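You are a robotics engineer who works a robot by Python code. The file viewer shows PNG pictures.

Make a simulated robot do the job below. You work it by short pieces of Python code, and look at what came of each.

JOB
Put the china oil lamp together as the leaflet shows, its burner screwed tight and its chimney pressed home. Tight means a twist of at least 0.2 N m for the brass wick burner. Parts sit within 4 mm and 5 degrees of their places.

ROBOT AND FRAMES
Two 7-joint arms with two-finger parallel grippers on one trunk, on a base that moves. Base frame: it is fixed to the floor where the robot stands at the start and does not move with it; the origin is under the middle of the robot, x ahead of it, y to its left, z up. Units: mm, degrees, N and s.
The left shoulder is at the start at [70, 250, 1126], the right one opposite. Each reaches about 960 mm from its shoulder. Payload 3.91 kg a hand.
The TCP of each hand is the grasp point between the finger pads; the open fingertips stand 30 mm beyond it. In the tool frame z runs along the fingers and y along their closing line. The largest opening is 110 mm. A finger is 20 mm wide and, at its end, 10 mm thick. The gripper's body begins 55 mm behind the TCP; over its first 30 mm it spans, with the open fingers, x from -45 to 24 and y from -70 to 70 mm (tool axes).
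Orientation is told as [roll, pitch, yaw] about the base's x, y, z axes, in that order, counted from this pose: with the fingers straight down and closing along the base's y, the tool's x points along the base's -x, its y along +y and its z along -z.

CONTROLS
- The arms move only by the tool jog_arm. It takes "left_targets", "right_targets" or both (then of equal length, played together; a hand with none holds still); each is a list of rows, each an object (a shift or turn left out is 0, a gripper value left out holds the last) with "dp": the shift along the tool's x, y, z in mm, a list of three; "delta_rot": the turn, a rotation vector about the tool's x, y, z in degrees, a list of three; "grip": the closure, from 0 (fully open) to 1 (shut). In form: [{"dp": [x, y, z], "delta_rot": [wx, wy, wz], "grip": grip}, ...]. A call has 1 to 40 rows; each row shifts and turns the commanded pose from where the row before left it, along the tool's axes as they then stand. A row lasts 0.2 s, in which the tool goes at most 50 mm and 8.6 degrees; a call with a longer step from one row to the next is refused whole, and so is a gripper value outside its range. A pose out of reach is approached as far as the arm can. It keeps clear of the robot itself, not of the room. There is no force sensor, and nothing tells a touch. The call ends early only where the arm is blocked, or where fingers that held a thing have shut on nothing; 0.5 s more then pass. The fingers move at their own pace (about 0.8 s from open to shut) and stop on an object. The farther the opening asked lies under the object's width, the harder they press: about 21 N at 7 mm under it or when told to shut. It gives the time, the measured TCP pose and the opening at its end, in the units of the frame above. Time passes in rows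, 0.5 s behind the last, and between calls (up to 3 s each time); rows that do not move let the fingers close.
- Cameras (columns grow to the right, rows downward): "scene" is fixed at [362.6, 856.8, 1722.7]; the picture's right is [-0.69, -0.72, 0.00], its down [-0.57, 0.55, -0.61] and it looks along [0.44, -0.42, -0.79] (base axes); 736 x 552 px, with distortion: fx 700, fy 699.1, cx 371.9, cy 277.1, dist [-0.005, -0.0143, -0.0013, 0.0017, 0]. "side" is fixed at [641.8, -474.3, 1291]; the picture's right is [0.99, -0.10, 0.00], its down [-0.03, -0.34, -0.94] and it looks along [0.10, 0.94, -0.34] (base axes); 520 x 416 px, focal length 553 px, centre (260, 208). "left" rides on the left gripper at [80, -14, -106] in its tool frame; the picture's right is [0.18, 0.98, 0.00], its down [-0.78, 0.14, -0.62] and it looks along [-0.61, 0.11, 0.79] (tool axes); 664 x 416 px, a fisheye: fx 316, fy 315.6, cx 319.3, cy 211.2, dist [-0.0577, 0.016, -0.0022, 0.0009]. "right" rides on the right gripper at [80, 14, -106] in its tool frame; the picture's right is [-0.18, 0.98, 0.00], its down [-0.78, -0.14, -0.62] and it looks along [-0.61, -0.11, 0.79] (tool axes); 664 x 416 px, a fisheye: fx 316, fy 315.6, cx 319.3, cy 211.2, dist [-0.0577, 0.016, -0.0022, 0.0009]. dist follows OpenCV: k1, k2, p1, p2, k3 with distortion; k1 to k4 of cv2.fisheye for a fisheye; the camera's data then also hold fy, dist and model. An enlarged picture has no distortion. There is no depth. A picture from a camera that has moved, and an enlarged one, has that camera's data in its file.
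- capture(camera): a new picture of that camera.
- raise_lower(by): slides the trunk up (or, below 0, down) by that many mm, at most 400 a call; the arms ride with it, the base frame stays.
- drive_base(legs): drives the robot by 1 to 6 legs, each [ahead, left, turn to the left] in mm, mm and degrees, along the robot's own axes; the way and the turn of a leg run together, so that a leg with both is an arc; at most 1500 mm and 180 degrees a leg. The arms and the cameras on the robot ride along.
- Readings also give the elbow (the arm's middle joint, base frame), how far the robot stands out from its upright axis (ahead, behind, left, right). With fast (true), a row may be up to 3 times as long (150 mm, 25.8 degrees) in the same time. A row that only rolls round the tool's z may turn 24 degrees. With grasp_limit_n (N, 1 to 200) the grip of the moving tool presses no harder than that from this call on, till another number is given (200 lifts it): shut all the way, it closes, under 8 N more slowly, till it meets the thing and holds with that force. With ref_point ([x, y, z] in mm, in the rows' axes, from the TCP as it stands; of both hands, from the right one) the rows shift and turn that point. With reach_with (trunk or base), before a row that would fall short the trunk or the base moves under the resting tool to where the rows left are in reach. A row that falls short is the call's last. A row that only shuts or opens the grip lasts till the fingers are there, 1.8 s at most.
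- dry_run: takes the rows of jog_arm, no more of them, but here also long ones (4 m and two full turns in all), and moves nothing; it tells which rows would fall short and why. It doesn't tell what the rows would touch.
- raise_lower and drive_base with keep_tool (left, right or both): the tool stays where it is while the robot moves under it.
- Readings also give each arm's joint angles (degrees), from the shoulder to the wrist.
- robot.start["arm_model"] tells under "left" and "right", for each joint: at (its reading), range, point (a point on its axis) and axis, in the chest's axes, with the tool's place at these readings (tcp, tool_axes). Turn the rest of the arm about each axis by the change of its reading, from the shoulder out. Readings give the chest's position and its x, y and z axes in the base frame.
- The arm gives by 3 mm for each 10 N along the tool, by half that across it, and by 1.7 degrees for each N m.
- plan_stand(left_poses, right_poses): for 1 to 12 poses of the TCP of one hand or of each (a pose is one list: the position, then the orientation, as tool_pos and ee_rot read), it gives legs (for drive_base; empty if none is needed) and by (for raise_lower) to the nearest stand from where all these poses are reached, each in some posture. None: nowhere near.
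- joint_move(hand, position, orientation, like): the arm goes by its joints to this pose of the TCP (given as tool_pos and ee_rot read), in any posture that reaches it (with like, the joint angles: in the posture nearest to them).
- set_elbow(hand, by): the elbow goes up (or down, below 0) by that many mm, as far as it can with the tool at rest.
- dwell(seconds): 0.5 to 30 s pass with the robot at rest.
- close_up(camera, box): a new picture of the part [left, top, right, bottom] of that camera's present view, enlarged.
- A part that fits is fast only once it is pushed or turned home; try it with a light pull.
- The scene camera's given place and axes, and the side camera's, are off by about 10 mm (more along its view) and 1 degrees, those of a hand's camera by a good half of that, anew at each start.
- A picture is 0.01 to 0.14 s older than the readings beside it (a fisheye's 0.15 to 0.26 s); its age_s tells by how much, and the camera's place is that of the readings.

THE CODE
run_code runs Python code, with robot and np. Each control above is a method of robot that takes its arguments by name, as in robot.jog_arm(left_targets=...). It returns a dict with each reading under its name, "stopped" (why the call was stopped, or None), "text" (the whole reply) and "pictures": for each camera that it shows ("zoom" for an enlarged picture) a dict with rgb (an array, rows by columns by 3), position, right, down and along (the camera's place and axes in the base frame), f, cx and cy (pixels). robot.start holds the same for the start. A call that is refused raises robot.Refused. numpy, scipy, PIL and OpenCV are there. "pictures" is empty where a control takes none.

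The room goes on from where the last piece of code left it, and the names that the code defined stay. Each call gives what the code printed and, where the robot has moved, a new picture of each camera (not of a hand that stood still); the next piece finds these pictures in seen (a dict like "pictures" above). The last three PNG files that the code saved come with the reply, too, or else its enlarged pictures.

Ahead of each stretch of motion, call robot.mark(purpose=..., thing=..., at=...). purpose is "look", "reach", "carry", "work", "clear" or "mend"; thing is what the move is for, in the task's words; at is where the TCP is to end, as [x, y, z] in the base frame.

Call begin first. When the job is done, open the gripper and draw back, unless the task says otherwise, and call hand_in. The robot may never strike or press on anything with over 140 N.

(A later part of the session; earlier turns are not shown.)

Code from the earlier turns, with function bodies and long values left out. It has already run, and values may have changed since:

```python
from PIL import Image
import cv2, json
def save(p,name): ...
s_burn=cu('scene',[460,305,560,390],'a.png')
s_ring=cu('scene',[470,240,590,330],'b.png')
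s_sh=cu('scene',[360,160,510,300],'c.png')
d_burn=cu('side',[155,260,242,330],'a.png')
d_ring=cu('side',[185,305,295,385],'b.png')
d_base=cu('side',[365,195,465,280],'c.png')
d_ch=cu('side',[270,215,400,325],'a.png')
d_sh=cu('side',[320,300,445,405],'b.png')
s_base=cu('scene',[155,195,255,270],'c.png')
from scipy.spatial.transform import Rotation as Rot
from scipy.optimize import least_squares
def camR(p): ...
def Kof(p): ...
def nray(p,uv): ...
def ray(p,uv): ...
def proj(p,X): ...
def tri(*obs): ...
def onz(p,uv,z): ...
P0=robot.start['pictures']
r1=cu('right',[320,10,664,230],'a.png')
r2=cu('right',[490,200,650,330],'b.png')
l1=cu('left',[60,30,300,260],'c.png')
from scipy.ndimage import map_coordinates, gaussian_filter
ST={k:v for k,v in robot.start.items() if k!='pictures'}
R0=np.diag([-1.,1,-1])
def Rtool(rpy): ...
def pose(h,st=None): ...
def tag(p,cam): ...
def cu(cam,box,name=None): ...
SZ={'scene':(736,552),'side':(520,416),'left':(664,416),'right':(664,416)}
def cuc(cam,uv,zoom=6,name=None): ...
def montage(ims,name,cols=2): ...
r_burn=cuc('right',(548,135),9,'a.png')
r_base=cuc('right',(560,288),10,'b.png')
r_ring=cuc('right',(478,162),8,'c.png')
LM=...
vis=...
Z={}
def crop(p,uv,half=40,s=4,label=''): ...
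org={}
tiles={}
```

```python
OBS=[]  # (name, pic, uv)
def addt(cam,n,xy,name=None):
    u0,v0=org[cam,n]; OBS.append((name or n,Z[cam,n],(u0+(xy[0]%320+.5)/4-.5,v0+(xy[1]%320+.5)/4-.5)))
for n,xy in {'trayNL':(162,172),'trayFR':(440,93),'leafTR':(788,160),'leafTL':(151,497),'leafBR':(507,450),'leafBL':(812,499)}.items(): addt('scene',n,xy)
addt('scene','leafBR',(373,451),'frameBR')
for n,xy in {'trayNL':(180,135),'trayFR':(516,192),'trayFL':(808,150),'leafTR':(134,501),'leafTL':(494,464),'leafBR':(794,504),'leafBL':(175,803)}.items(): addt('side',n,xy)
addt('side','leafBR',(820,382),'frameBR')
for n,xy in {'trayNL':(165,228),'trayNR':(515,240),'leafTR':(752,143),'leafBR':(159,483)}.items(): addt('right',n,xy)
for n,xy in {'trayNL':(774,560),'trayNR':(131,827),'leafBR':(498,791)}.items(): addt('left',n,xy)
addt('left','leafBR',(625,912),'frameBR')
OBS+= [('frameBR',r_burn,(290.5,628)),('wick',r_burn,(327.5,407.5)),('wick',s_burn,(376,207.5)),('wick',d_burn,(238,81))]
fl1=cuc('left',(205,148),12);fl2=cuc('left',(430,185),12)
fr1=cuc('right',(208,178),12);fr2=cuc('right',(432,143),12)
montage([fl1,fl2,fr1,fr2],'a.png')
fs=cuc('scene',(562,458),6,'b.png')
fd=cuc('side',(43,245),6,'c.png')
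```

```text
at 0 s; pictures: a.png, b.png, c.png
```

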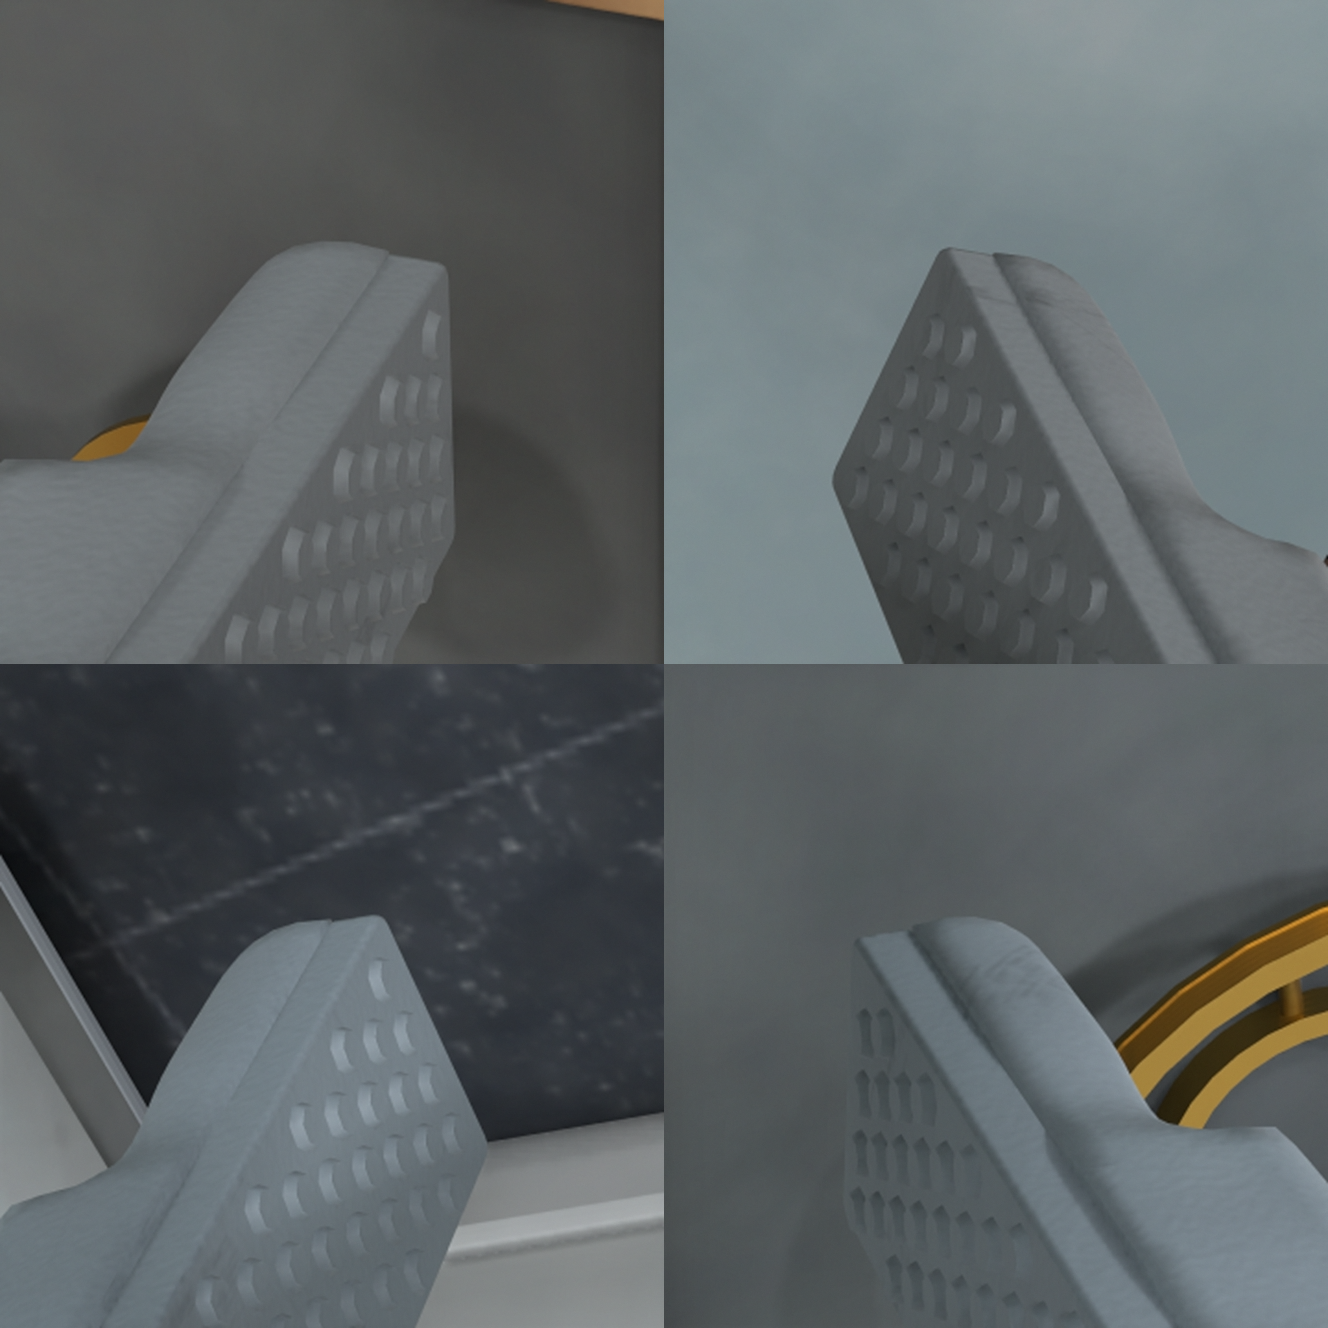

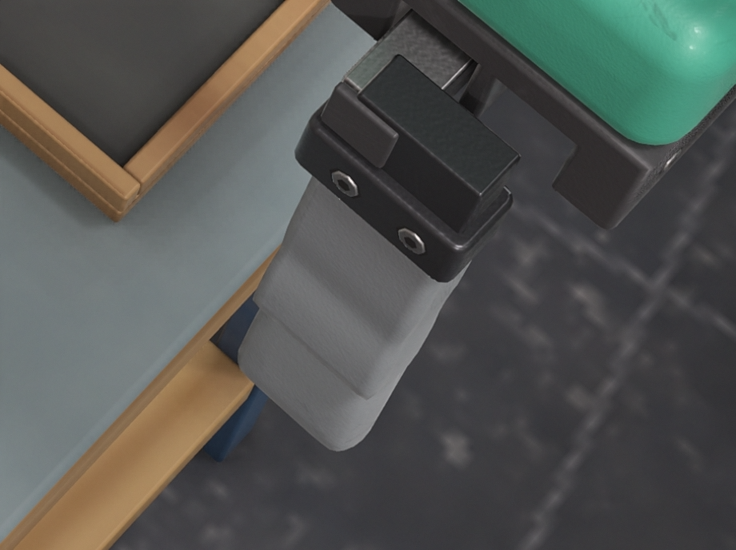

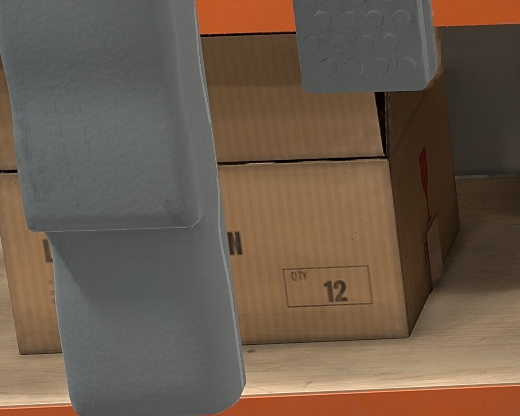

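```python
FIX=[] # (pic,uv,worldpoint,sigma_mm)
def tip(h,sx,sy,st=None):
    st=st or ST; t,R=pose(h,st); return t+R@np.array([10.*sx,sy*st[h+'_opening']/2,30])
for p,uv,h,sx,sy in [(fl1,(446,263),'left',1,-1),(fl1,(455,535),'left',-1,-1),(fl2,(279,246),'left',1,1),(fl2,(167,481),'left',-1,1),
  (fr1,(383,249),'right',1,-1),(fr1,(490,482),'right',-1,-1),(fr2,(191,275),'right',1,1),(fr2,(179,548),'right',-1,1),
  (fd,(303,92),'right',1,1),(fd,(428,91),'right',-1,1)]:
    X=tip(h,sx,sy); FIX.append((p,uv,X,0.4 if p is not fd else 1.0)); print(p['cam'],uv,proj(p,X)[0], p['f'])
CAMS=['scene','side','left','right']
CAL={c:np.zeros(6) for c in CAMS}
def cpose(p,cal=None):
    e=(cal or CAL)[p['cam']]
    if '_R' not in p: p['_R']=camR(p)
    R=p['_R']
    return np.array(p['position'],float)+R@e[:3], R@Rot.from_rotvec(np.radians(e[3:])).as_matrix()
def cc(p):
    o,R=cpose(p); q=dict(p); q.update(position=o,right=R[:,0],down=R[:,1],along=R[:,2]); q.pop('_R'); return q
def circ(c,r,n=72,a0=0,a1=360):
    a=np.radians(np.linspace(a0,a1,n,endpoint=False)); return np.c_[c[0]+r*np.cos(a),c[1]+r*np.sin(a),np.full(n,c[2])]
def snap(p,pts,w=4,sig=1.0,thr=2.0):
    im=gaussian_filter(np.asarray(p['rgb']).astype(float),(sig,sig,0)); pts=np.array(pts,float)
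    T=np.gradient(pts,axis=0); N=np.c_[T[:,1],-T[:,0]]; N/=np.linalg.norm(N,axis=1)[:,None]
    s=np.arange(-w,w+.01,.25); out=[]
    for q,n in zip(pts,N):
        if not(w<q[0]<im.shape[1]-w-1 and w<q[1]<im.shape[0]-w-1): continue
        L=q+s[:,None]*n
        v=np.stack([map_coordinates(im[...,k],[L[:,1],L[:,0]],order=1) for k in range(3)],1)
        g=np.linalg.norm(gaussian_filter(np.gradient(v,s,axis=0),(2,0)),axis=1); i=g.argmax()
        if 0<i<len(s)-1 and g[i]>thr: out.append(L[i])
    return np.array(out)
def fitc_z(p,uvs,z):
    q=cc(p);P=np.array([onz(q,uv,z) for uv in uvs])[:,:2]
    A=np.c_[2*P,np.ones(len(P))]; s=np.linalg.lstsq(A,(P**2).sum(1),rcond=None)[0]
    x0=[s[0],s[1],np.sqrt(s[2]+s[0]**2+s[1]**2)]
    f=least_squares(lambda x:np.linalg.norm(P-x[:2],axis=1)-x[2],x0,loss='cauchy',f_scale=0.2)
    return f.x,f.fun
CIR=[] # (name,pic,uvs)
def trace(p,uvs,z,w=4,a0=0,a1=360,keep=None):
    x,_=fitc_z(p,uvs,z)
    for ww in (w,2.5):
        e=snap(p,proj(cc(p),circ([x[0],x[1],z],x[2],72,a0,a1)),ww)
        if keep: e=np.array([q for q in e if keep(q)])
        x,res=fitc_z(p,e,z)
    return e[np.abs(res)<0.45],x
def addc(name,p,uvs,z,**k):
    e,x=trace(p,uvs,z,**k); CIR.append((name,p,e)); print(name,p['cam'],len(e),x); CI.setdefault(name,np.array([x[0],x[1],z,x[2]]))
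CI={}
addc('burnO',s_burn,[(263,205),(360,127),(484,230),(385,310),(300,277)],884)
addc('burnO',d_burn,[(151,95),(238,56),(326,92),(240,133)],884)
addc('burnO',r_burn,[(230,440),(272,473),(408,360),(365,326),(345,445),(280,362)],884)
addc('collarO',s_base,[(269,232),(365,162),(442,218),(345,289)],909)
addc('collarO',d_base,[(210,73),(254,60),(299,77),(254,89)],909)
addc('collarO',r_base,[(288,369),(305,378),(374,346),(355,339),(345,370)],909)
addc('collarI',s_base,[(301,230),(360,185),(410,220),(350,265)],909)
addc('collarI',d_base,[(227,73),(254,65),(283,76),(254,83)],909,w=3)
addc('collarI',r_base,[(304,365),(318,371),(358,352),(345,347)],909,w=3)
addc('shadeO',s_sh,[(390,90),(452,46),(521,92),(457,139)],885,w=3)
addc('shadeO',d_sh,[(181,80),(250,47),(343,97),(275,130)],885,w=3)
addc('hubI',s_ring,[(231,320),(315,256),(421,345),(335,408)],807)
addc('hubI',d_ring,[(179,265),(258,220),(338,265),(310,300),(205,300)],807,keep=lambda q:q[1]<298)
addc('hubI',r_ring,[(140,335),(190,290),(255,276),(312,325),(255,412)],807,keep=lambda q:q[1]<335 or (q[0]>255))
addc('ringI',s_ring,[(136,265),(315,127),(546,310),(370,449)],827)
addc('ringI',d_ring,[(88,215),(258,122),(428,210),(260,307)],827)
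addc('ringI',r_ring,[(160,270),(320,213),(456,310),(420,425),(345,500)],827,keep=lambda q:q[1]<300 or (q[0]>335))
def draw(p,sets,s=1):
    im=np.asarray(p['rgb']).astype(np.uint8).copy()
    if s!=1: im=cv2.resize(im,None,fx=s,fy=s,interpolation=cv2.INTER_CUBIC)
    cols=[(255,0,0),(0,255,0),(0,128,255),(255,0,255),(0,255,255),(255,255,0)]
    for k,e in enumerate(sets):
        for q in e:
            if np.all(np.abs(q)<5000): cv2.circle(im,(int(round((q[0]+.5)*s-.5)),int(round((q[1]+.5)*s-.5))),1,cols[k%6],-1)
    return im
montage([draw(p,[e for n,pp,e in CIR if pp is p]) for p in (s_burn,d_burn,r_burn,s_base,d_base,r_base,s_ring,d_ring,r_ring)],'a.png',3)
```

```text
left (446, 263) [417.42 284.61] 2477.0
left (455, 535) [430.45 575.59] 2477.0
left (279, 246) [290.13 253.58] 2477.0
left (167, 481) [174.23 503.3 ] 2477.0
right (383, 249) [399.75 304.86] 2477.0
right (490, 482) [515.52 556.87] 2477.0
right (191, 275) [292.54 318.06] 2477.0
right (179, 548) [276.85 612.71] 2477.0
side (303, 92) [319.91  46.68] 3316.2
side (428, 91) [444.09  42.49] 3316.2
burnO scene 70 [614.01 343.53  23.93]
burnO side 68 [619.2  338.05  23.49]
burnO right 71 [621.16 338.62  23.37]
collarO scene 71 [1070.77  542.5    18.11]
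collarO side 67 [1057.71  536.41   17.33]
collarO right 67 [1054.58  536.7    17.18]
collarI scene 72 [1070.79  542.49   11.51]
collarI side 72 [1057.74  536.54   10.93]
collarI right 72 [1054.67  536.75   10.83]
shadeO scene 71 [874.03 167.73  27.97]
shadeO side 71 [878.04 168.66  27.44]
hubI scene 72 [677.68 215.46  25.07]
hubI side 53 [682.81 218.9   24.91]
hubI right 42 [685.7  216.71  24.57]
ringI scene 72 [677.99 214.54  52.87]
ringI side 38 [682.39 216.94  52.69]
ringI right 39 [686.2  217.44  51.74]
at 0 s; pictures: none, as the robot has not moved
```

```python
PT={}
SAMEZ=[('trayNL','trayNR'),('trayNL','trayFR'),('trayNL','trayFL'),('leafBR','leafBL'),('leafTR','leafTL')]
CONC=[('collarO','collarI',True),('hubI','ringI',False)]
DT={}
def vkey(p): return (p['cam'],)+tuple(np.round(p['tool'][0],1)) if 'tool' in p else None
def cpose(p,cal=None,dt=None):
    e=(cal or CAL)[p['cam']]
    if '_R' not in p: p['_R']=camR(p)
    R=p['_R']; o=np.array(p['position'],float)+R@e[:3]; R=R@Rot.from_rotvec(np.radians(e[3:])).as_matrix()
    d=(DT if dt is None else dt).get(vkey(p))
    if d is not None:
        dR=Rot.from_rotvec(np.radians(d[3:])).as_matrix(); t=p['tool'][0]; o=t+d[:3]+dR@(o-t); R=dR@R
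    return o,R
def BA(verbose=True):
    global CAL,DT,COV
    pn=sorted({n for n,_,_ in OBS}); cn=sorted({n for n,_,_ in CIR})
    vk=sorted({vkey(p) for _,p,_ in OBS+CIR if vkey(p)})
    for n in pn:
        if n not in PT:
            ob=[(cc(p),uv) for m,p,uv in OBS if m==n]
            PT[n]=tri(*ob)[0] if len(ob)>1 else np.array(LM[n],float)
    ro=[nray(p,uv)[0] for n,p,uv in OBS]; rf=[nray(p,uv)[0] for p,uv,X,s in FIX]; rc=[nray(p,e) for n,p,e in CIR]
    x0=np.concatenate([CAL[c] for c in CAMS]+[PT[n] for n in pn]+[CI[n] for n in cn]+[DT.get(k,np.zeros(6)) for k in vk])
    def un(x):
        cal={c:x[6*i:6*i+6] for i,c in enumerate(CAMS)}; k=24
        pt={n:x[k+3*i:k+3*i+3] for i,n in enumerate(pn)}; k+=3*len(pn)
        ci={n:x[k+4*i:k+4*i+4] for i,n in enumerate(cn)}; k+=4*len(cn)
        return cal,pt,ci,{n:x[k+6*i:k+6*i+6] for i,n in enumerate(vk)}
    def f(x,lab=None):
        cal,pt,ci,dt=un(x); r=[]
        def add(l,v):
            r.append(np.atleast_1d(v))
            if lab is not None: lab.append((l,np.atleast_1d(v)))
        for c in CAMS: add('prior'+c,cal[c]/(np.array([6,6,10,.6,.6,.6])*(1 if c in('scene','side') else .6)))
        for k in vk: add('dt',dt[k]/np.array([.5,.5,.5,.1,.1,.1]))
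        for (n,p,uv),d in zip(OBS,ro):
            o,R=cpose(p,cal,dt); v=pt[n]-o; add(n+' '+p['cam'],np.cross(R@d,v)/(0.8 if n.startswith('tray') else 0.15+np.linalg.norm(v)*2e-4))
        for (p,uv,X,s),d in zip(FIX,rf):
            o,R=cpose(p,cal,{}); add('fix '+p['cam'],np.cross(R@d,X-o)/s)
        for (n,p,e),d in zip(CIR,rc):
            o,R=cpose(p,cal,dt); D=d@R.T; c=ci[n]; P=o+D*((c[2]-o[2])/D[:,2])[:,None]
            add(n+' '+p['cam'],(np.linalg.norm(P[:,:2]-c[:2],axis=1)-c[3])/(0.2*np.sqrt(max(len(e)/6,1))))
        for a,b in SAMEZ: add('z',(pt[a][2]-pt[b][2])/0.4)
        for a,b,zz in CONC: add('conc',(ci[a]-ci[b])[:3 if zz else 2]/0.1)
        return np.concatenate(r)
    s=least_squares(f,x0,loss='soft_l1',f_scale=2.0,x_scale='jac'); cal,pt,ci,dt=un(s.x)
    CAL.update(cal);PT.update(pt);CI.update(ci);DT.update(dt)
    sd=un(np.sqrt(np.diag(np.linalg.inv(s.jac.T@s.jac))))
    if verbose:
        lab=[];f(s.x,lab); print('cost',s.cost,[(l,round(float(np.linalg.norm(v)),1)) for l,v in lab if np.linalg.norm(v)>2.5])
        for c in CAMS: print(c,CAL[c],sd[0][c])
        for n in pn: print(n,PT[n],sd[1][n])
        for n in cn: print(n,CI[n],sd[2][n])
        for k in vk: print(k[0],np.array(k[1:]),DT[k])
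BA()
```

```text
cost 92.92680920918617 [('priorright', 2.5), ('hubI side', 4.0), ('hubI right', 4.1), ('ringI scene', 3.4), ('ringI side', 7.6), ('ringI right', 6.4), ('conc', 3.4)]
scene [-4.56 -0.57  8.06  0.18 -0.22 -1.  ] [2.8  1.82 2.57 0.08 0.12 0.12]
side [-1.79 -5.23  5.    0.43  0.27 -0.53] [1.49 0.78 1.97 0.05 0.14 0.08]
left [-0.11  1.13 -3.21 -0.27 -0.06 -0.63] [0.64 0.56 0.58 0.17 0.19 0.14]
right [ 2.31  3.46 -7.55 -0.5   0.44  0.03] [0.46 0.43 0.55 0.13 0.14 0.13]
frameBR [778.87 453.97 814.74] [1.7  1.31 1.36]
leafBL [767.63 859.89 808.6 ] [2.49 2.46 1.46]
leafBR [775.82 444.89 808.66] [1.68 1.3  1.39]
leafTL [ 915.81  862.48 1065.65] [2.78 2.48 1.03]
leafTR [ 923.84  447.23 1065.67] [1.99 1.47 0.93]
trayFL [978.01 434.21 816.56] [2.48 2.74 1.44]
trayFR [984.18  98.48 816.61] [2.   1.47 1.4 ]
trayNL [523.6  425.01 816.56] [1.16 1.19 1.38]
trayNR [530.2   88.2  816.59] [1.02 1.02 1.46]
wick [623.59 347.59 895.99] [1.14 1.01 1.08]
burnO [623.59 347.52 892.1   23.68] [1.13 0.98 1.06 0.08]
collarI [1065.71  553.72  920.17   11.2 ] [2.57 1.86 1.26 0.06]
collarO [1065.71  553.72  920.14   17.75] [2.57 1.86 1.26 0.08]
hubI [687.51 222.8  818.91  24.8 ] [1.11 0.79 1.25 0.09]
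ringI [687.7  222.51 838.51  52.17] [1.11 0.79 1.19 0.17]
shadeO [882.6  178.77 894.27  27.68] [1.57 1.06 1.12 0.1 ]
left [ 433.9  522.2 1160. ] [ 0.03 -0.09  0.02 -0.02 -0.02  0.02]
right [ 500.5    1.9 1125.6] [-0.23  0.03  0.01  0.02 -0.02  0.  ]
at 0 s; pictures: none, as the robot has not moved
```

```python
CIR=[c for c in CIR if c[0]!='ringI']; CONC=[('collarO','collarI',True)]
BA()
def rz(p,uv,c):
    # closest approach of the ray to the vertical axis at c: (r,z)
    o,d=ray(cc(p),uv); t=((np.array(c[:2])-o[:2])@d[:2])/(d[:2]@d[:2]); X=o+t*d
    return np.round([np.linalg.norm(X[:2]-c[:2]),X[2]],1)
def zat(p,uv,c,r,near=True):
    o,d=ray(cc(p),uv); a=d[:2]@d[:2]; v=o[:2]-c[:2]; b=v@d[:2]; D=b*b-a*(v@v-r*r)
    t=(-b+(-1 if near else 1)*np.sqrt(D))/a; return round((o+t*d)[2],1)
cb=CI['burnO']
print('flange',rz(d_burn,(136,165),cb),rz(d_burn,(345,158),cb),'knurl',rz(d_burn,(171,222),cb),rz(d_burn,(314,218),cb),'knob',rz(d_burn,(349,167),cb),rz(d_burn,(349,206),cb))
print('flange z top/bot',zat(d_burn,(240,208),cb,28.6),zat(d_burn,(240,216),cb,28.6),'gallery bottom',zat(d_burn,(240,197),cb,23.7),'knurl bot',zat(d_burn,(243,251),cb,19.8),'holder bot',zat(d_burn,(246,394),cb,20))
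print('gallery inner',fitc_z(s_burn,[(277,208),(362,140),(468,228),(382,296)],cb[2])[0])
print('dome',rz(s_burn,(308,245),cb),rz(s_burn,(421,252),cb),'floor',zat(s_burn,(365,179),cb,20.5,False))
c=CI['collarO']
print('collar bottom',zat(d_base,(253,110),c,17.75),'bowl',rz(d_base,(101,175),c),rz(d_base,(392,195),c),'foot',rz(d_base,(106,312),c),rz(d_base,(353,335),c),zat(d_base,(232,377),c,51))
c=CI['hubI']
print('ring outer',rz(d_ring,(54,200),c),rz(d_ring,(462,200),c),rz(s_ring,(100,250),c),rz(s_ring,(592,310),c))
for r in (62,63): print(r,'rim top far/near',zat(d_ring,(258,83),c,r,False),zat(d_ring,(260,308),c,r),'bottom',zat(d_ring,(260,338),c,r+1),zat(s_ring,(318,80),c,r,False),zat(s_ring,(370,467),c,r))
print('hub outer',fitc_z(s_ring,[(213,320),(315,241),(440,345),(335,424)],c[2])[0],'hub bottom',zat(s_ring,(335,442),c,29.6))
for uv in [(311,238),(314,135),(432,389),(515,390),(235,383),(205,390)]:
    X=onz(cc(s_ring),uv,818 if uv in[(311,238),(432,389),(235,383)] else 830)-c[:3]; print('spoke',np.degrees(np.arctan2(X[1],X[0])).round(),np.hypot(*X[:2]).round())
c=CI['shadeO']
print('shade neck bottom',zat(d_sh,(270,172),c,27.7),'belly',rz(d_sh,(71,230),c),rz(d_sh,(430,270),c),'skirt',rz(d_sh,(79,290),c),rz(d_sh,(411,335),c),zat(d_sh,(260,398),c,60),'inner',fitc_z(d_sh,[(190,80),(250,53),(335,97),(275,124)],c[2])[0])
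ch,e=tri((cc(s_sh),(220,215)),(cc(d_ch),(257,46)),(cc(r_base),(128,223)));print('chimney top',ch,e)
for uv in [(220,46),(294,47),(213,180),(291,185),(181,275),(309,280),(197,335),(285,342),(195,370),(283,375)]: print(rz(d_ch,uv,ch),end=' ')
print('bottom',zat(d_ch,(238,392),ch,20),'peg',tri((cc(s_sh),(208,447)),(cc(d_ch),(239,331))),rz(d_ch,(209,335),ch))
for uv in [(310,170),(310,180),(210,20),(395,10)]: print([onz(cc(r1),uv,z) for z in (50,150,300)])
```

```text
cost 20.812963192439963 [('priorright', 2.6)]
scene [-6.49 -0.71  5.41  0.19 -0.18 -1.03] [2.93 1.87 2.58 0.09 0.13 0.12]
side [-0.1  -4.8   1.35  0.44  0.23 -0.48] [1.52 0.8  2.01 0.05 0.14 0.09]
left [-0.22  1.03 -3.21 -0.31 -0.02 -0.62] [0.64 0.57 0.59 0.17 0.19 0.14]
right [ 2.62  3.26 -7.73 -0.58  0.35  0.01] [0.47 0.44 0.56 0.13 0.14 0.13]
frameBR [780.09 454.15 813.76] [1.73 1.32 1.4 ]
leafBL [768.58 861.62 807.69] [2.52 2.47 1.51]
leafBR [777.02 445.05 807.7 ] [1.71 1.31 1.43]
leafTL [ 917.5   864.42 1065.45] [2.81 2.5  1.09]
leafTR [ 925.66  447.84 1065.4 ] [2.01 1.48 0.99]
trayFL [979.71 433.82 815.66] [2.51 2.76 1.46]
trayFR [986.18  97.2  815.66] [2.03 1.49 1.43]
trayNL [524.01 425.07 815.66] [1.18 1.19 1.41]
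trayNR [530.77  87.92 815.7 ] [1.03 1.02 1.48]
wick [624.24 347.52 895.44] [1.16 1.01 1.1 ]
burnO [624.27 347.42 891.48  23.76] [1.15 0.98 1.08 0.08]
collarI [1068.04  554.43  919.32   11.23] [2.61 1.86 1.34 0.06]
collarO [1068.04  554.42  919.29   17.81] [2.61 1.86 1.34 0.08]
hubI [688.39 222.37 818.06  24.84] [1.14 0.8  1.27 0.09]
shadeO [884.35 177.83 893.42  27.79] [1.6  1.07 1.17 0.1 ]
left [ 433.9  522.2 1160. ] [ 0.03 -0.09  0.02 -0.01 -0.02  0.02]
right [ 500.5    1.9 1125.6] [-0.22  0.08  0.13  0.01 -0.02 -0.  ]
flange [ 28.5 871.8] [ 28.7 870.8] knurl [ 19.6 853.5] [ 19.8 852.4] knob [ 29.8 868. ] [ 29.6 855.9]
flange z top/bot 871.8 869.4 gallery bottom 872.4 knurl bot 853.9 holder bot 809.5
gallery inner [624.05 347.81  20.57]
dome [ 11.6 874. ] [ 12.  884.6] floor 875.7
collar bottom 909.5 bowl [ 58.6 867.8] [ 60.1 873.5] foot [ 51.3 804.3] [ 51.7 808. ] 803.7
ring outer [ 62.3 846.1] [ 62.8 844.4] [ 61.7 830.8] [ 61.2 863. ]
62 rim top far/near 845.9 846.3 bottom 836.9 846.4 845.0
63 rim top far/near 845.3 847.0 bottom 837.6 845.2 846.4
hub outer [688.28 222.38  29.72] hub bottom 809.5
spoke -43.0 31.0
spoke -45.0 57.0
spoke -169.0 31.0
spoke -166.0 51.0
spoke 80.0 31.0
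spoke 84.0 46.0
shade neck bottom 877.0 belly [ 62.6 827.2] [ 63.2 833.7] skirt [ 58.3 801.7] [ 59.7 805.4] 809.6 inner [884.13 176.35  24.79]
chimney top [852.32 351.7  967.64] [0.3, 0.1, 0.2]
[ 15.9 966.6] [ 15.7 968.3] [ 16.  903.1] [ 18.2 903.3] [ 28.1 855.4] [ 28.8 857.8] [ 19.6 825.5] [ 20.1 825.5] [ 19.7 807.4] [ 20.1 808.6] bottom 809.3 peg (array([851.69, 352.02, 828.95]), [0.1, 0.1]) [ 14.2 825.8]
[array([241.87, -64.82,  50.  ]), array([256.81, -57.83, 150.  ]), array([279.23, -47.36, 300.  ])]
[array([279.1 , -74.85,  50.  ]), array([290.91, -67.02, 150.  ]), array([308.63, -55.28, 300.  ])]
[array([-205.19, -332.3 ,   50.  ]), array([-152.62, -302.81,  150.  ]), array([ -73.75, -258.57,  300.  ])]
[array([-103.25,  352.16,   50.  ]), array([-59.26, 324.04, 150.  ]), array([  6.74, 281.87, 300.  ])]
at 0 s; pictures: none, as the robot has not moved
```

```python
print(robot.plan_stand(left_poses=[[1068,554,940,0,0,0],[1068,554,1230,0,0,0],[630,540,940,0,0,0]])['text'])
for n,cam,xy in [('tabNR','right',(445,490)),('tabNL','left',(832,870)),('tabNL','side',(512,820)),('tabNR','left',(92,1140)),('tabFR','scene',(148,768))]:
    u0,v0=org[cam,n]; print(n,onz(cc(Z[cam,n]),(u0+xy[0]%320/4,v0+xy[1]%320/4),803))
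print('shelf corners',tri((cc(P0['left']),(206,45)),(cc(P0['right']),(348,35))), [onz(cc(P0['left']),(300,50),z) for z in (0,100,200)])
AM=robot.start['arm_model']
def fk(h,q,chest=None):
    m=AM[h]; T=np.eye(4); pts=[]
    for i in range(7):
        a=np.array(m['axis'][i]);a/=np.linalg.norm(a);p=np.array(m['point'][i]); pts.append(T[:3,:3]@p+T[:3,3])
        R=Rot.from_rotvec(a*np.radians(q[i]-m['at'][i])).as_matrix(); S=np.eye(4);S[:3,:3]=R;S[:3,3]=p-R@p; T=T@S
    cp,cR=chest or (np.array(ST['chest position']),np.array(ST['chest axes']).T)
    return cp+cR@(T[:3,:3]@m['tcp']+T[:3,3]), cR@T[:3,:3]@np.array(m['tool_axes']).T, cp+np.array(pts)@cR.T
def ik(h,p,R,q0,chest=None,w=0.02):
    rg=np.array(AM[h]['range']); q0=np.clip(q0,rg[:,0]+.1,rg[:,1]-.1)
    def f(q):
        t,Rr,_=fk(h,q,chest); return np.r_[t-p,300*Rot.from_matrix(Rr@R.T).as_rotvec(),w*(q-q0)]
    s=least_squares(f,q0,bounds=(rg[:,0],rg[:,1])); return s.x,np.linalg.norm(s.fun[:6])
def chest_at(x,y,hd,z): return np.array([x+5,y,z]),Rot.from_euler('z',hd,degrees=True).as_matrix()
chs=chest_at(160,400,-35,1276); q=np.array(ST['left_joint angles'])
print(fk('left',q,chs)[0],fk('right',ST['right_joint angles'],chs)[0])
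for p in ([1068,554,1130],[1068,554,940],[1068,554,1230],[800,550,1230],[640,540,1050],[630,540,940]):
    q,e=ik('left',np.array(p),Rtool([0,0,0]),q,chs); print(p,q.round(),round(e,1),fk('left',q,chs)[2][3])
```

```text
legs: [[750.0, -225.0, 0.0]]
by: 100.0
tabNR [500.92  72.83 803.  ]
tabNL [486.68 862.4  803.  ]
tabNL [486.26 861.17 803.  ]
tabNR [500.36  74.98 803.  ]
tabFR [1171.92   88.81  803.  ]
shelf corners (array([554.9, 100.3,  98.2]), [0.5, 0.5]) [array([554.76, 457.9 ,   0.  ]), array([538.85, 461.8 , 100.  ]), array([522.95, 465.69, 200.  ])]
[ 811.82  580.85 1314.03] [ 567.67  114.21 1278.72]
[1068, 554, 1130] [-58. 131.  25.  53. 132. -74.  21.] 0.0 [ 726.34  668.73 1406.34]
[1068, 554, 940] [-66. 140.   0.  63. 159. -45.  12.] 40.3 [ 744.78  611.48 1384.42]
[1068, 554, 1230] [-49. 145.  -3.  48. 159. -78.  10.] 0.0 [ 705.87  607.88 1477.36]
[800, 550, 1230] [ -5. 147. -17. 113. 144. -57.  34.] 0.0 [ 528.51  719.53 1606.77]
[640, 540, 1050] [-20. 147. -21. 143. 102. -21.  80.] 0.0 [ 596.35  673.45 1582.98]
[630, 540, 940] [-40. 123.  -8. 139.  62. -38. 108.] 0.0 [ 681.19  752.86 1428.99]
at 0 s; pictures: scene, side
```

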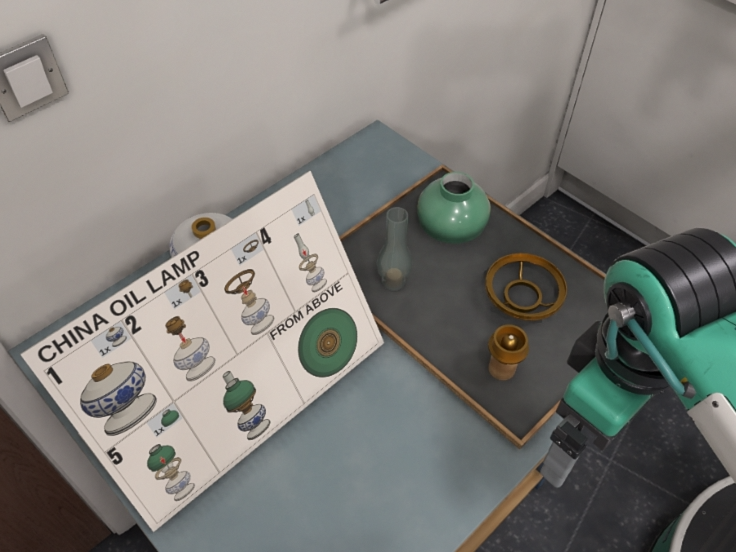

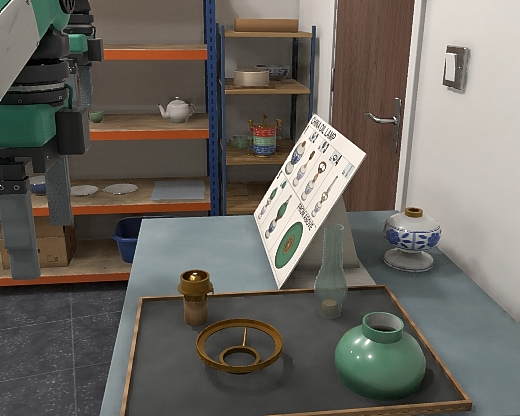

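```python
print('switch',tri((cc(P0['scene']),(28,80)),(cc(P0['side']),(451,67)),(cc(r2),(575,343))))
print('plate corners',tri((cc(P0['scene']),(45,35)),(cc(r2),(652,388))),tri((cc(P0['scene']),(68,93)),(cc(r2),(562,302))))
def postures(h,p,R,chs,n=40,seed=0):
    rg=np.array(AM[h]['range']); rs=np.random.RandomState(seed); out=[]
    for i in range(n):
        q,e=ik(h,np.array(p,float),R,rg[:,0]+rs.rand(7)*(rg[:,1]-rg[:,0]),chs)
        if e<1: out.append((q.round(),fk(h,q,chs)[2][3].round(),np.min(np.minimum(q-rg[:,0],rg[:,1]-q)).round()))
    return sorted(out,key=lambda o:-o[1][2])
chs=chest_at(200,325,-20,1226)
for o in postures('left',[1068,554,940],Rtool([0,0,0]),chs,24): print(*o)
def Rz_dir(az,tilt=0):
    z=np.array([np.cos(np.radians(az))*np.cos(np.radians(tilt)),np.sin(np.radians(az))*np.cos(np.radians(tilt)),-np.sin(np.radians(tilt))])
    y=np.cross(z,[0,0,1.]);y/=np.linalg.norm(y); return np.c_[np.cross(y,z),y,z]
print('steady'); R=Rz_dir(-50)
for o in postures('left',np.array([665,525,900])-20*R[:,2],R,chs,24): print(*o)
print('chimney')
for o in postures('right',[852,352,965],Rtool([0,0,0]),chs,12): print(*o)
g=cu('side',[0,0,260,208],'a.png')
```

```text
switch (array([1168.31,  681.05, 1193.48]), [1.1, 1.2, 0.7])
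plate corners (array([1121.29,  659.52, 1248.84]), [17.4, 17.4]) (array([1120.74,  659.01, 1171.1 ]), [15.9, 15.9])
[100.   8. 141.  47.  42.  63. 162.] [ 742.  464. 1283.] 6.0
[ 102.   35. -147.   47.  -45.   64. -164.] [ 738.  631. 1279.] 0.0
[  92.   42. -118.   47.  -70.   73. -158.] [ 730.  667. 1233.] 14.0
[  88.   43. -107.   47.  -78.   76. -157.] [ 728.  675. 1214.] 15.0
[ 84.  -1.  95.  47.  91.  82. 154.] [ 730.  411. 1181.] 18.0
[ 78.  -1.  82.  47. -76. -88. -25.] [ 726.  414. 1149.] 22.0
[ 73.  43. -69.  47.  75. -88.  22.] [ 718.  676. 1146.] 27.0
[ 61.  35. -33.  47.  46. -99.  16.] [ 711.  641. 1084.] 16.0
[  60.   34.  -29.   47. -137.  100. -165.] [ 710.  635. 1078.] 7.0
[  65.    5.   48.   47.  -41. -101.  -17.] [ 715.  457. 1075.] 14.0
[ 64.   6.  44.  47. 143. 102. 164.] [ 713.  465. 1069.] 8.0
[  59.   30.  -18.   47.   32. -103.   11.] [ 709.  614. 1062.] 12.0
[  58.   27.  -10.   47. -157.  105. -172.] [ 708.  597. 1053.] 0.0
[  57.   25.   -5.   47.   18. -106.    6.] [ 708.  585. 1049.] 9.0
[ 60.  13.  25.  47. 164. 106. 172.] [ 709.  509. 1048.] 0.0
[  59.   13.   24.   47.  -14. -106.   -7.] [ 709.  512. 1047.] 9.0
steady
[ 12.  88. -82. 123.  73.  58. 155.] [ 498.  907. 1196.] 17.0
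[  13.   88.  -83.  123. -107.  -58.  -25.] [ 498.  907. 1195.] 21.0
[   3.   88.  -74.  123. -107.  -58.  -25.] [ 496.  908. 1195.] 21.0
[ -16.   88.  -54.  123. -107.  -57.  -25.] [ 491.  910. 1193.] 21.0
[156.  93. 135. 123.  72.  57. 155.] [ 488.  911. 1192.] 12.0
[145.  93. 146. 123.  72.  56. 156.] [ 483.  912. 1190.] 1.0
[ -57.   79.   -7.  123. -114.  -48.  -20.] [ 437.  923. 1169.] 9.0
[ -54.   47.   12.  123.    9.   25. -152.] [ 256.  883. 1053.] 12.0
[ -54.   45.   12.  123.    5.   25. -149.] [ 250.  879. 1048.] 12.0
[ -51.   35.   17.  123.  -24.   27. -123.] [ 209.  837. 1006.] 15.0
[ -50.   33.   17.  123.  -29.   28. -119.] [202. 828. 998.] 16.0
[-46.  23.  22. 123. 131. -35.  79.] [174. 772. 957.] 20.0
[-43.  17.  25. 123. -57.  40. -95.] [165. 740. 938.] 21.0
[-36.   4.  33. 123. -71.  55. -85.] [161. 649. 894.] 21.0
[-30.  -3.  39. 123. -77.  65. -82.] [173. 589. 873.] 20.0
[ -5. -23.  66. 123. -94.  98. -79.] [285. 412. 852.] 0.0
chimney
[  87.  -23. -101.   42.  -84.   82. -135.] [ 579.  106. 1207.] 0.0
[  87.  -23. -101.   42.  -84.   82. -135.] [ 579.  106. 1207.] 0.0
[  81.  -23.  -87.   42. -100.   88. -135.] [ 576.  105. 1170.] 0.0
[ 77. -23. -79.  42.  70. -92.  44.] [ 572.  109. 1150.] 0.0
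[  77.  -23.  -79.   42. -110.   92. -136.] [ 572.  109. 1150.] 0.0
[  77.  -23.  -79.   42. -110.   92. -136.] [ 572.  109. 1149.] 0.0
[ 77. -23. -79.  42.  70. -92.  44.] [ 572.  109. 1149.] 0.0
[ 76. -23. -78.  43.  69. -92.  44.] [ 571.  109. 1147.] 0.0
[ 76. -23. -78.  42.  69. -92.  44.] [ 571.  109. 1147.] 0.0
at 0 s; pictures: a.png
```

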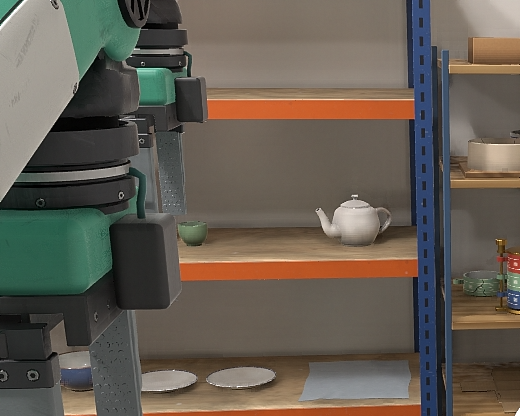

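```python
chs=chest_at(210,480,-20,1226)
qr=np.array(ST['right_joint angles']); ok=True
for p in ([624,347,905],[650,510,970],[688,222,841],[852,352,965],[884,178,909],[860,200,1150],[650,510,1230]):
    q,e=ik('right',np.array(p,float),Rtool([0,0,-20]),qr,chs); print(p,q.round(),round(e,1)); ok&=e<1
for p in ([1068,554,940],[1055,554,1230],[650,510,940]):
    q,e=ik('left',np.array(p,float),Rtool([0,0,0]),np.array([95,25,-120,45,110,-75,10.]),chs); print(p,q.round(),round(e,1),fk('left',q,chs)[2][3]); ok&=e<1
def upd(r,show=True):
    ST.update({k:v for k,v in r.items() if k!='pictures'})
    if show: print(r['text'])
    return r
if ok:
    robot.mark(purpose='reach',thing='china oil lamp base',at=[1068,554,941])
    upd(robot.raise_lower(by=100),False)
    upd(robot.drive_base(legs=[[126,512,-20]]))
```

```text
[624, 347, 905] [  72.   18.  -92.  111. -109.   89.  -86.] 0.0
[650, 510, 970] [  79.   -6.  -90.   96. -101.   92.  -78.] 0.0
[688, 222, 841] [  69.   28.  -93.   98. -110.   81. -107.] 0.0
[852, 352, 965] [  82.   -1.  -88.   63.  -98.   88. -116.] 0.0
[884, 178, 909] [  78.    9.  -88.   54.  -99.   83. -136.] 0.0
[860, 200, 1150] [  95.   12.  -80.   63.  -91.  102. -129.] 0.0
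[650, 510, 1230] [102.  -8. -72.  89. -78. 106. -79.] 0.0
[1068, 554, 940] [  93.   28. -121.   46.  113.  -72.   33.] 0.0 [ 760.54  730.55 1237.84]
[1055, 554, 1230] [ 115.   27. -118.   43.  117.  -96.   32.] 0.0 [ 732.83  731.04 1373.15]
[650, 510, 940] [  96.   46. -115.  132.   79.  -71.  106.] 0.0 [ 728.16  851.33 1251.2 ]
time_s: 5.3
left_tool_pos: [799.7, 829.3, 1259.0]
left_ee_rot: [-0.2, 0.1, -20.1]
left_opening: 110.0
left_joint angles: [4.1, 112.6, 12.0, 104.5, 116.3, -99.0, 18.2]
left_elbow: [495.4, 1039.1, 1387.2]
right_tool_pos: [683.5, 315.1, 1226.0]
right_ee_rot: [-0.2, 0.2, -20.1]
right_opening: 109.8
right_joint angles: [97.9, 16.5, -70.4, 99.3, -78.4, 110.1, -93.8]
right_elbow: [523.7, 4.8, 1287.7]
trunk travel left (down, up): [-661.0, 279.0]
robot x, y, heading: [212.1, 488.5, -20.3]
stands out: [546.0, 290.0, 700.0, 413.0]
chest position: [217.9, 486.3, 1226.1]
chest axes: [[0.9399, -0.3413, -0.0034], [0.3413, 0.9399, -0.0023], [0.004, 0.001, 1.0]]
at 5 s; pictures: scene, right, left, side
```

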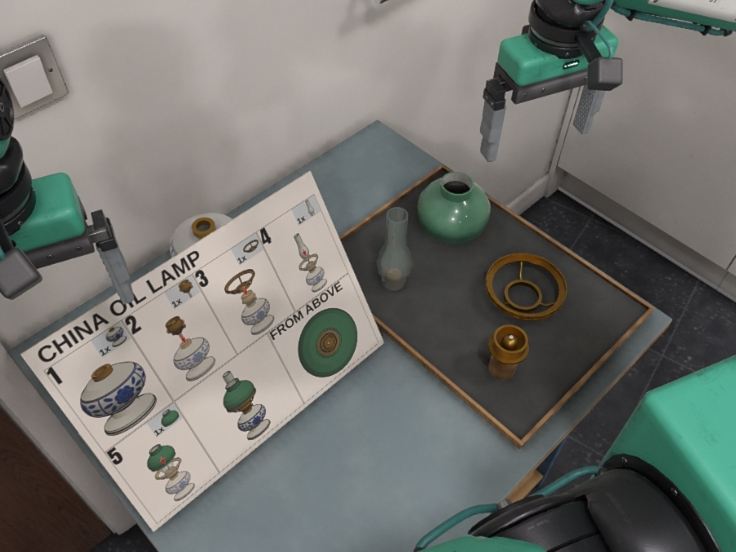

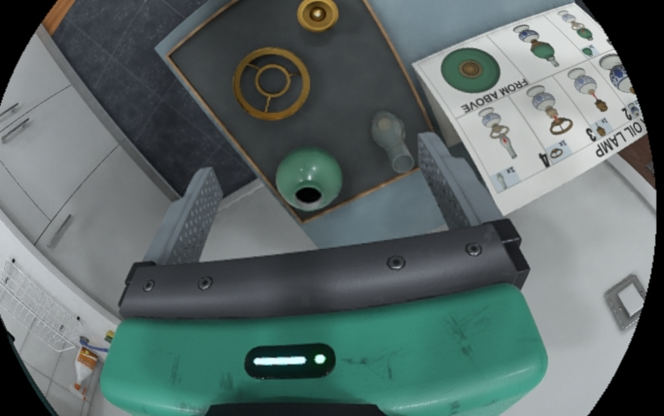

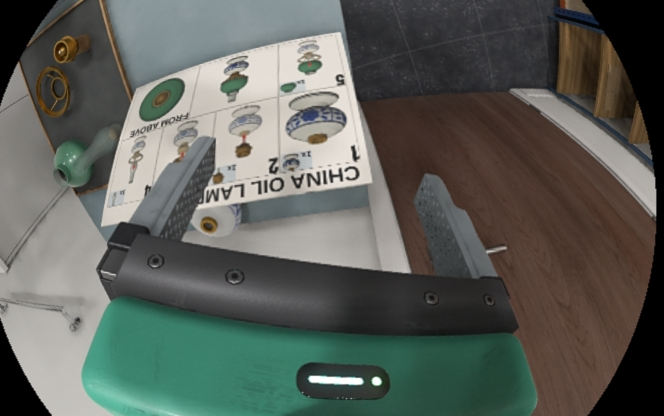

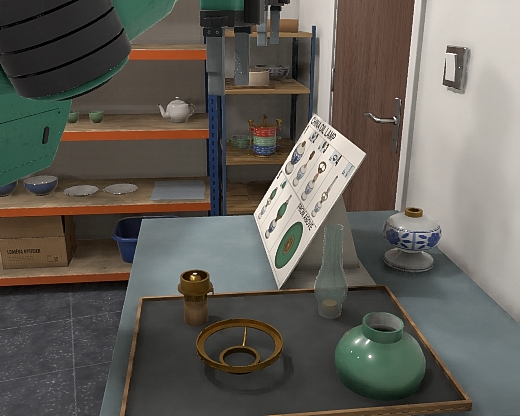

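```python
def cap(cam): return tag(robot.capture(camera=cam)['pictures'][cam],cam)
def look(cam,X,zoom=None,name=None,full=None):
    full=full or cap(cam); uv=proj(cc(full),X)[0]
    return cuc(cam,uv,zoom or (6 if cam in('scene','side') else 10),name)
def autoc(n,p,w=8,add=True,**k):
    c=CI[n]; e,x=trace(p,proj(cc(p),circ(c,c[3],12)),c[2],w=w,**k); print(n,p['cam'],len(e),x,'d',x-c[[0,1,3]])
    if add: CIR.append((n,p,e))
    return e
FR=cap('right');FL=cap('left');FS=cap('scene');FD=cap('side')
items=[('right',n) for n in('leafBR','leafTR','frameBR','wick','trayNR','trayFR')]+[('left',n) for n in('leafBR','leafTR','leafBL','leafTL','frameBR','wick')]+[('scene','trayNR')]
F={'right':FR,'left':FL,'scene':FS,'side':FD}
def lmtiles(items,F):
    T=[]
    for cam,n in items:
        p=look(cam,PT[n],6 if cam in('scene','side') else 14,full=F[cam]); Z[cam,n]=p
        c,org[cam,n]=crop(p,proj(cc(p),PT[n])[0],label=cam+' '+n); T.append(c)
    return T
montage(lmtiles(items,F),'a.png',4)
pa=look('right',CI['burnO'][:3],10,full=FR);pb=look('right',CI['hubI'][:3],8,full=FR);pc=look('right',CI['shadeO'][:3],10,full=FR);pd=look('left',CI['collarO'][:3],14,full=FL)
montage([draw(p,[proj(cc(p),circ(CI[n],CI[n][3]))]) for p,n in((pa,'burnO'),(pb,'hubI'),(pc,'shadeO'),(pd,'collarO'))],'b.png')
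f1=look('scene',tip('right',0,-1),full=FS);f2=look('side',tip('right',0,0),full=FD);f3=look('side',tip('left',0,0),full=FD);f4=look('scene',tip('left',0,-1),full=FS)
montage([draw(p,[proj(cc(p),[tip(h,sx,sy) for sx in(1,-1)]) for sy in(1,-1)]) for p,h in((f1,'right'),(f2,'right'),(f4,'left'),(f3,'left'))],'c.png')
```

```text
at 5 s; pictures: a.png, b.png, c.png
```

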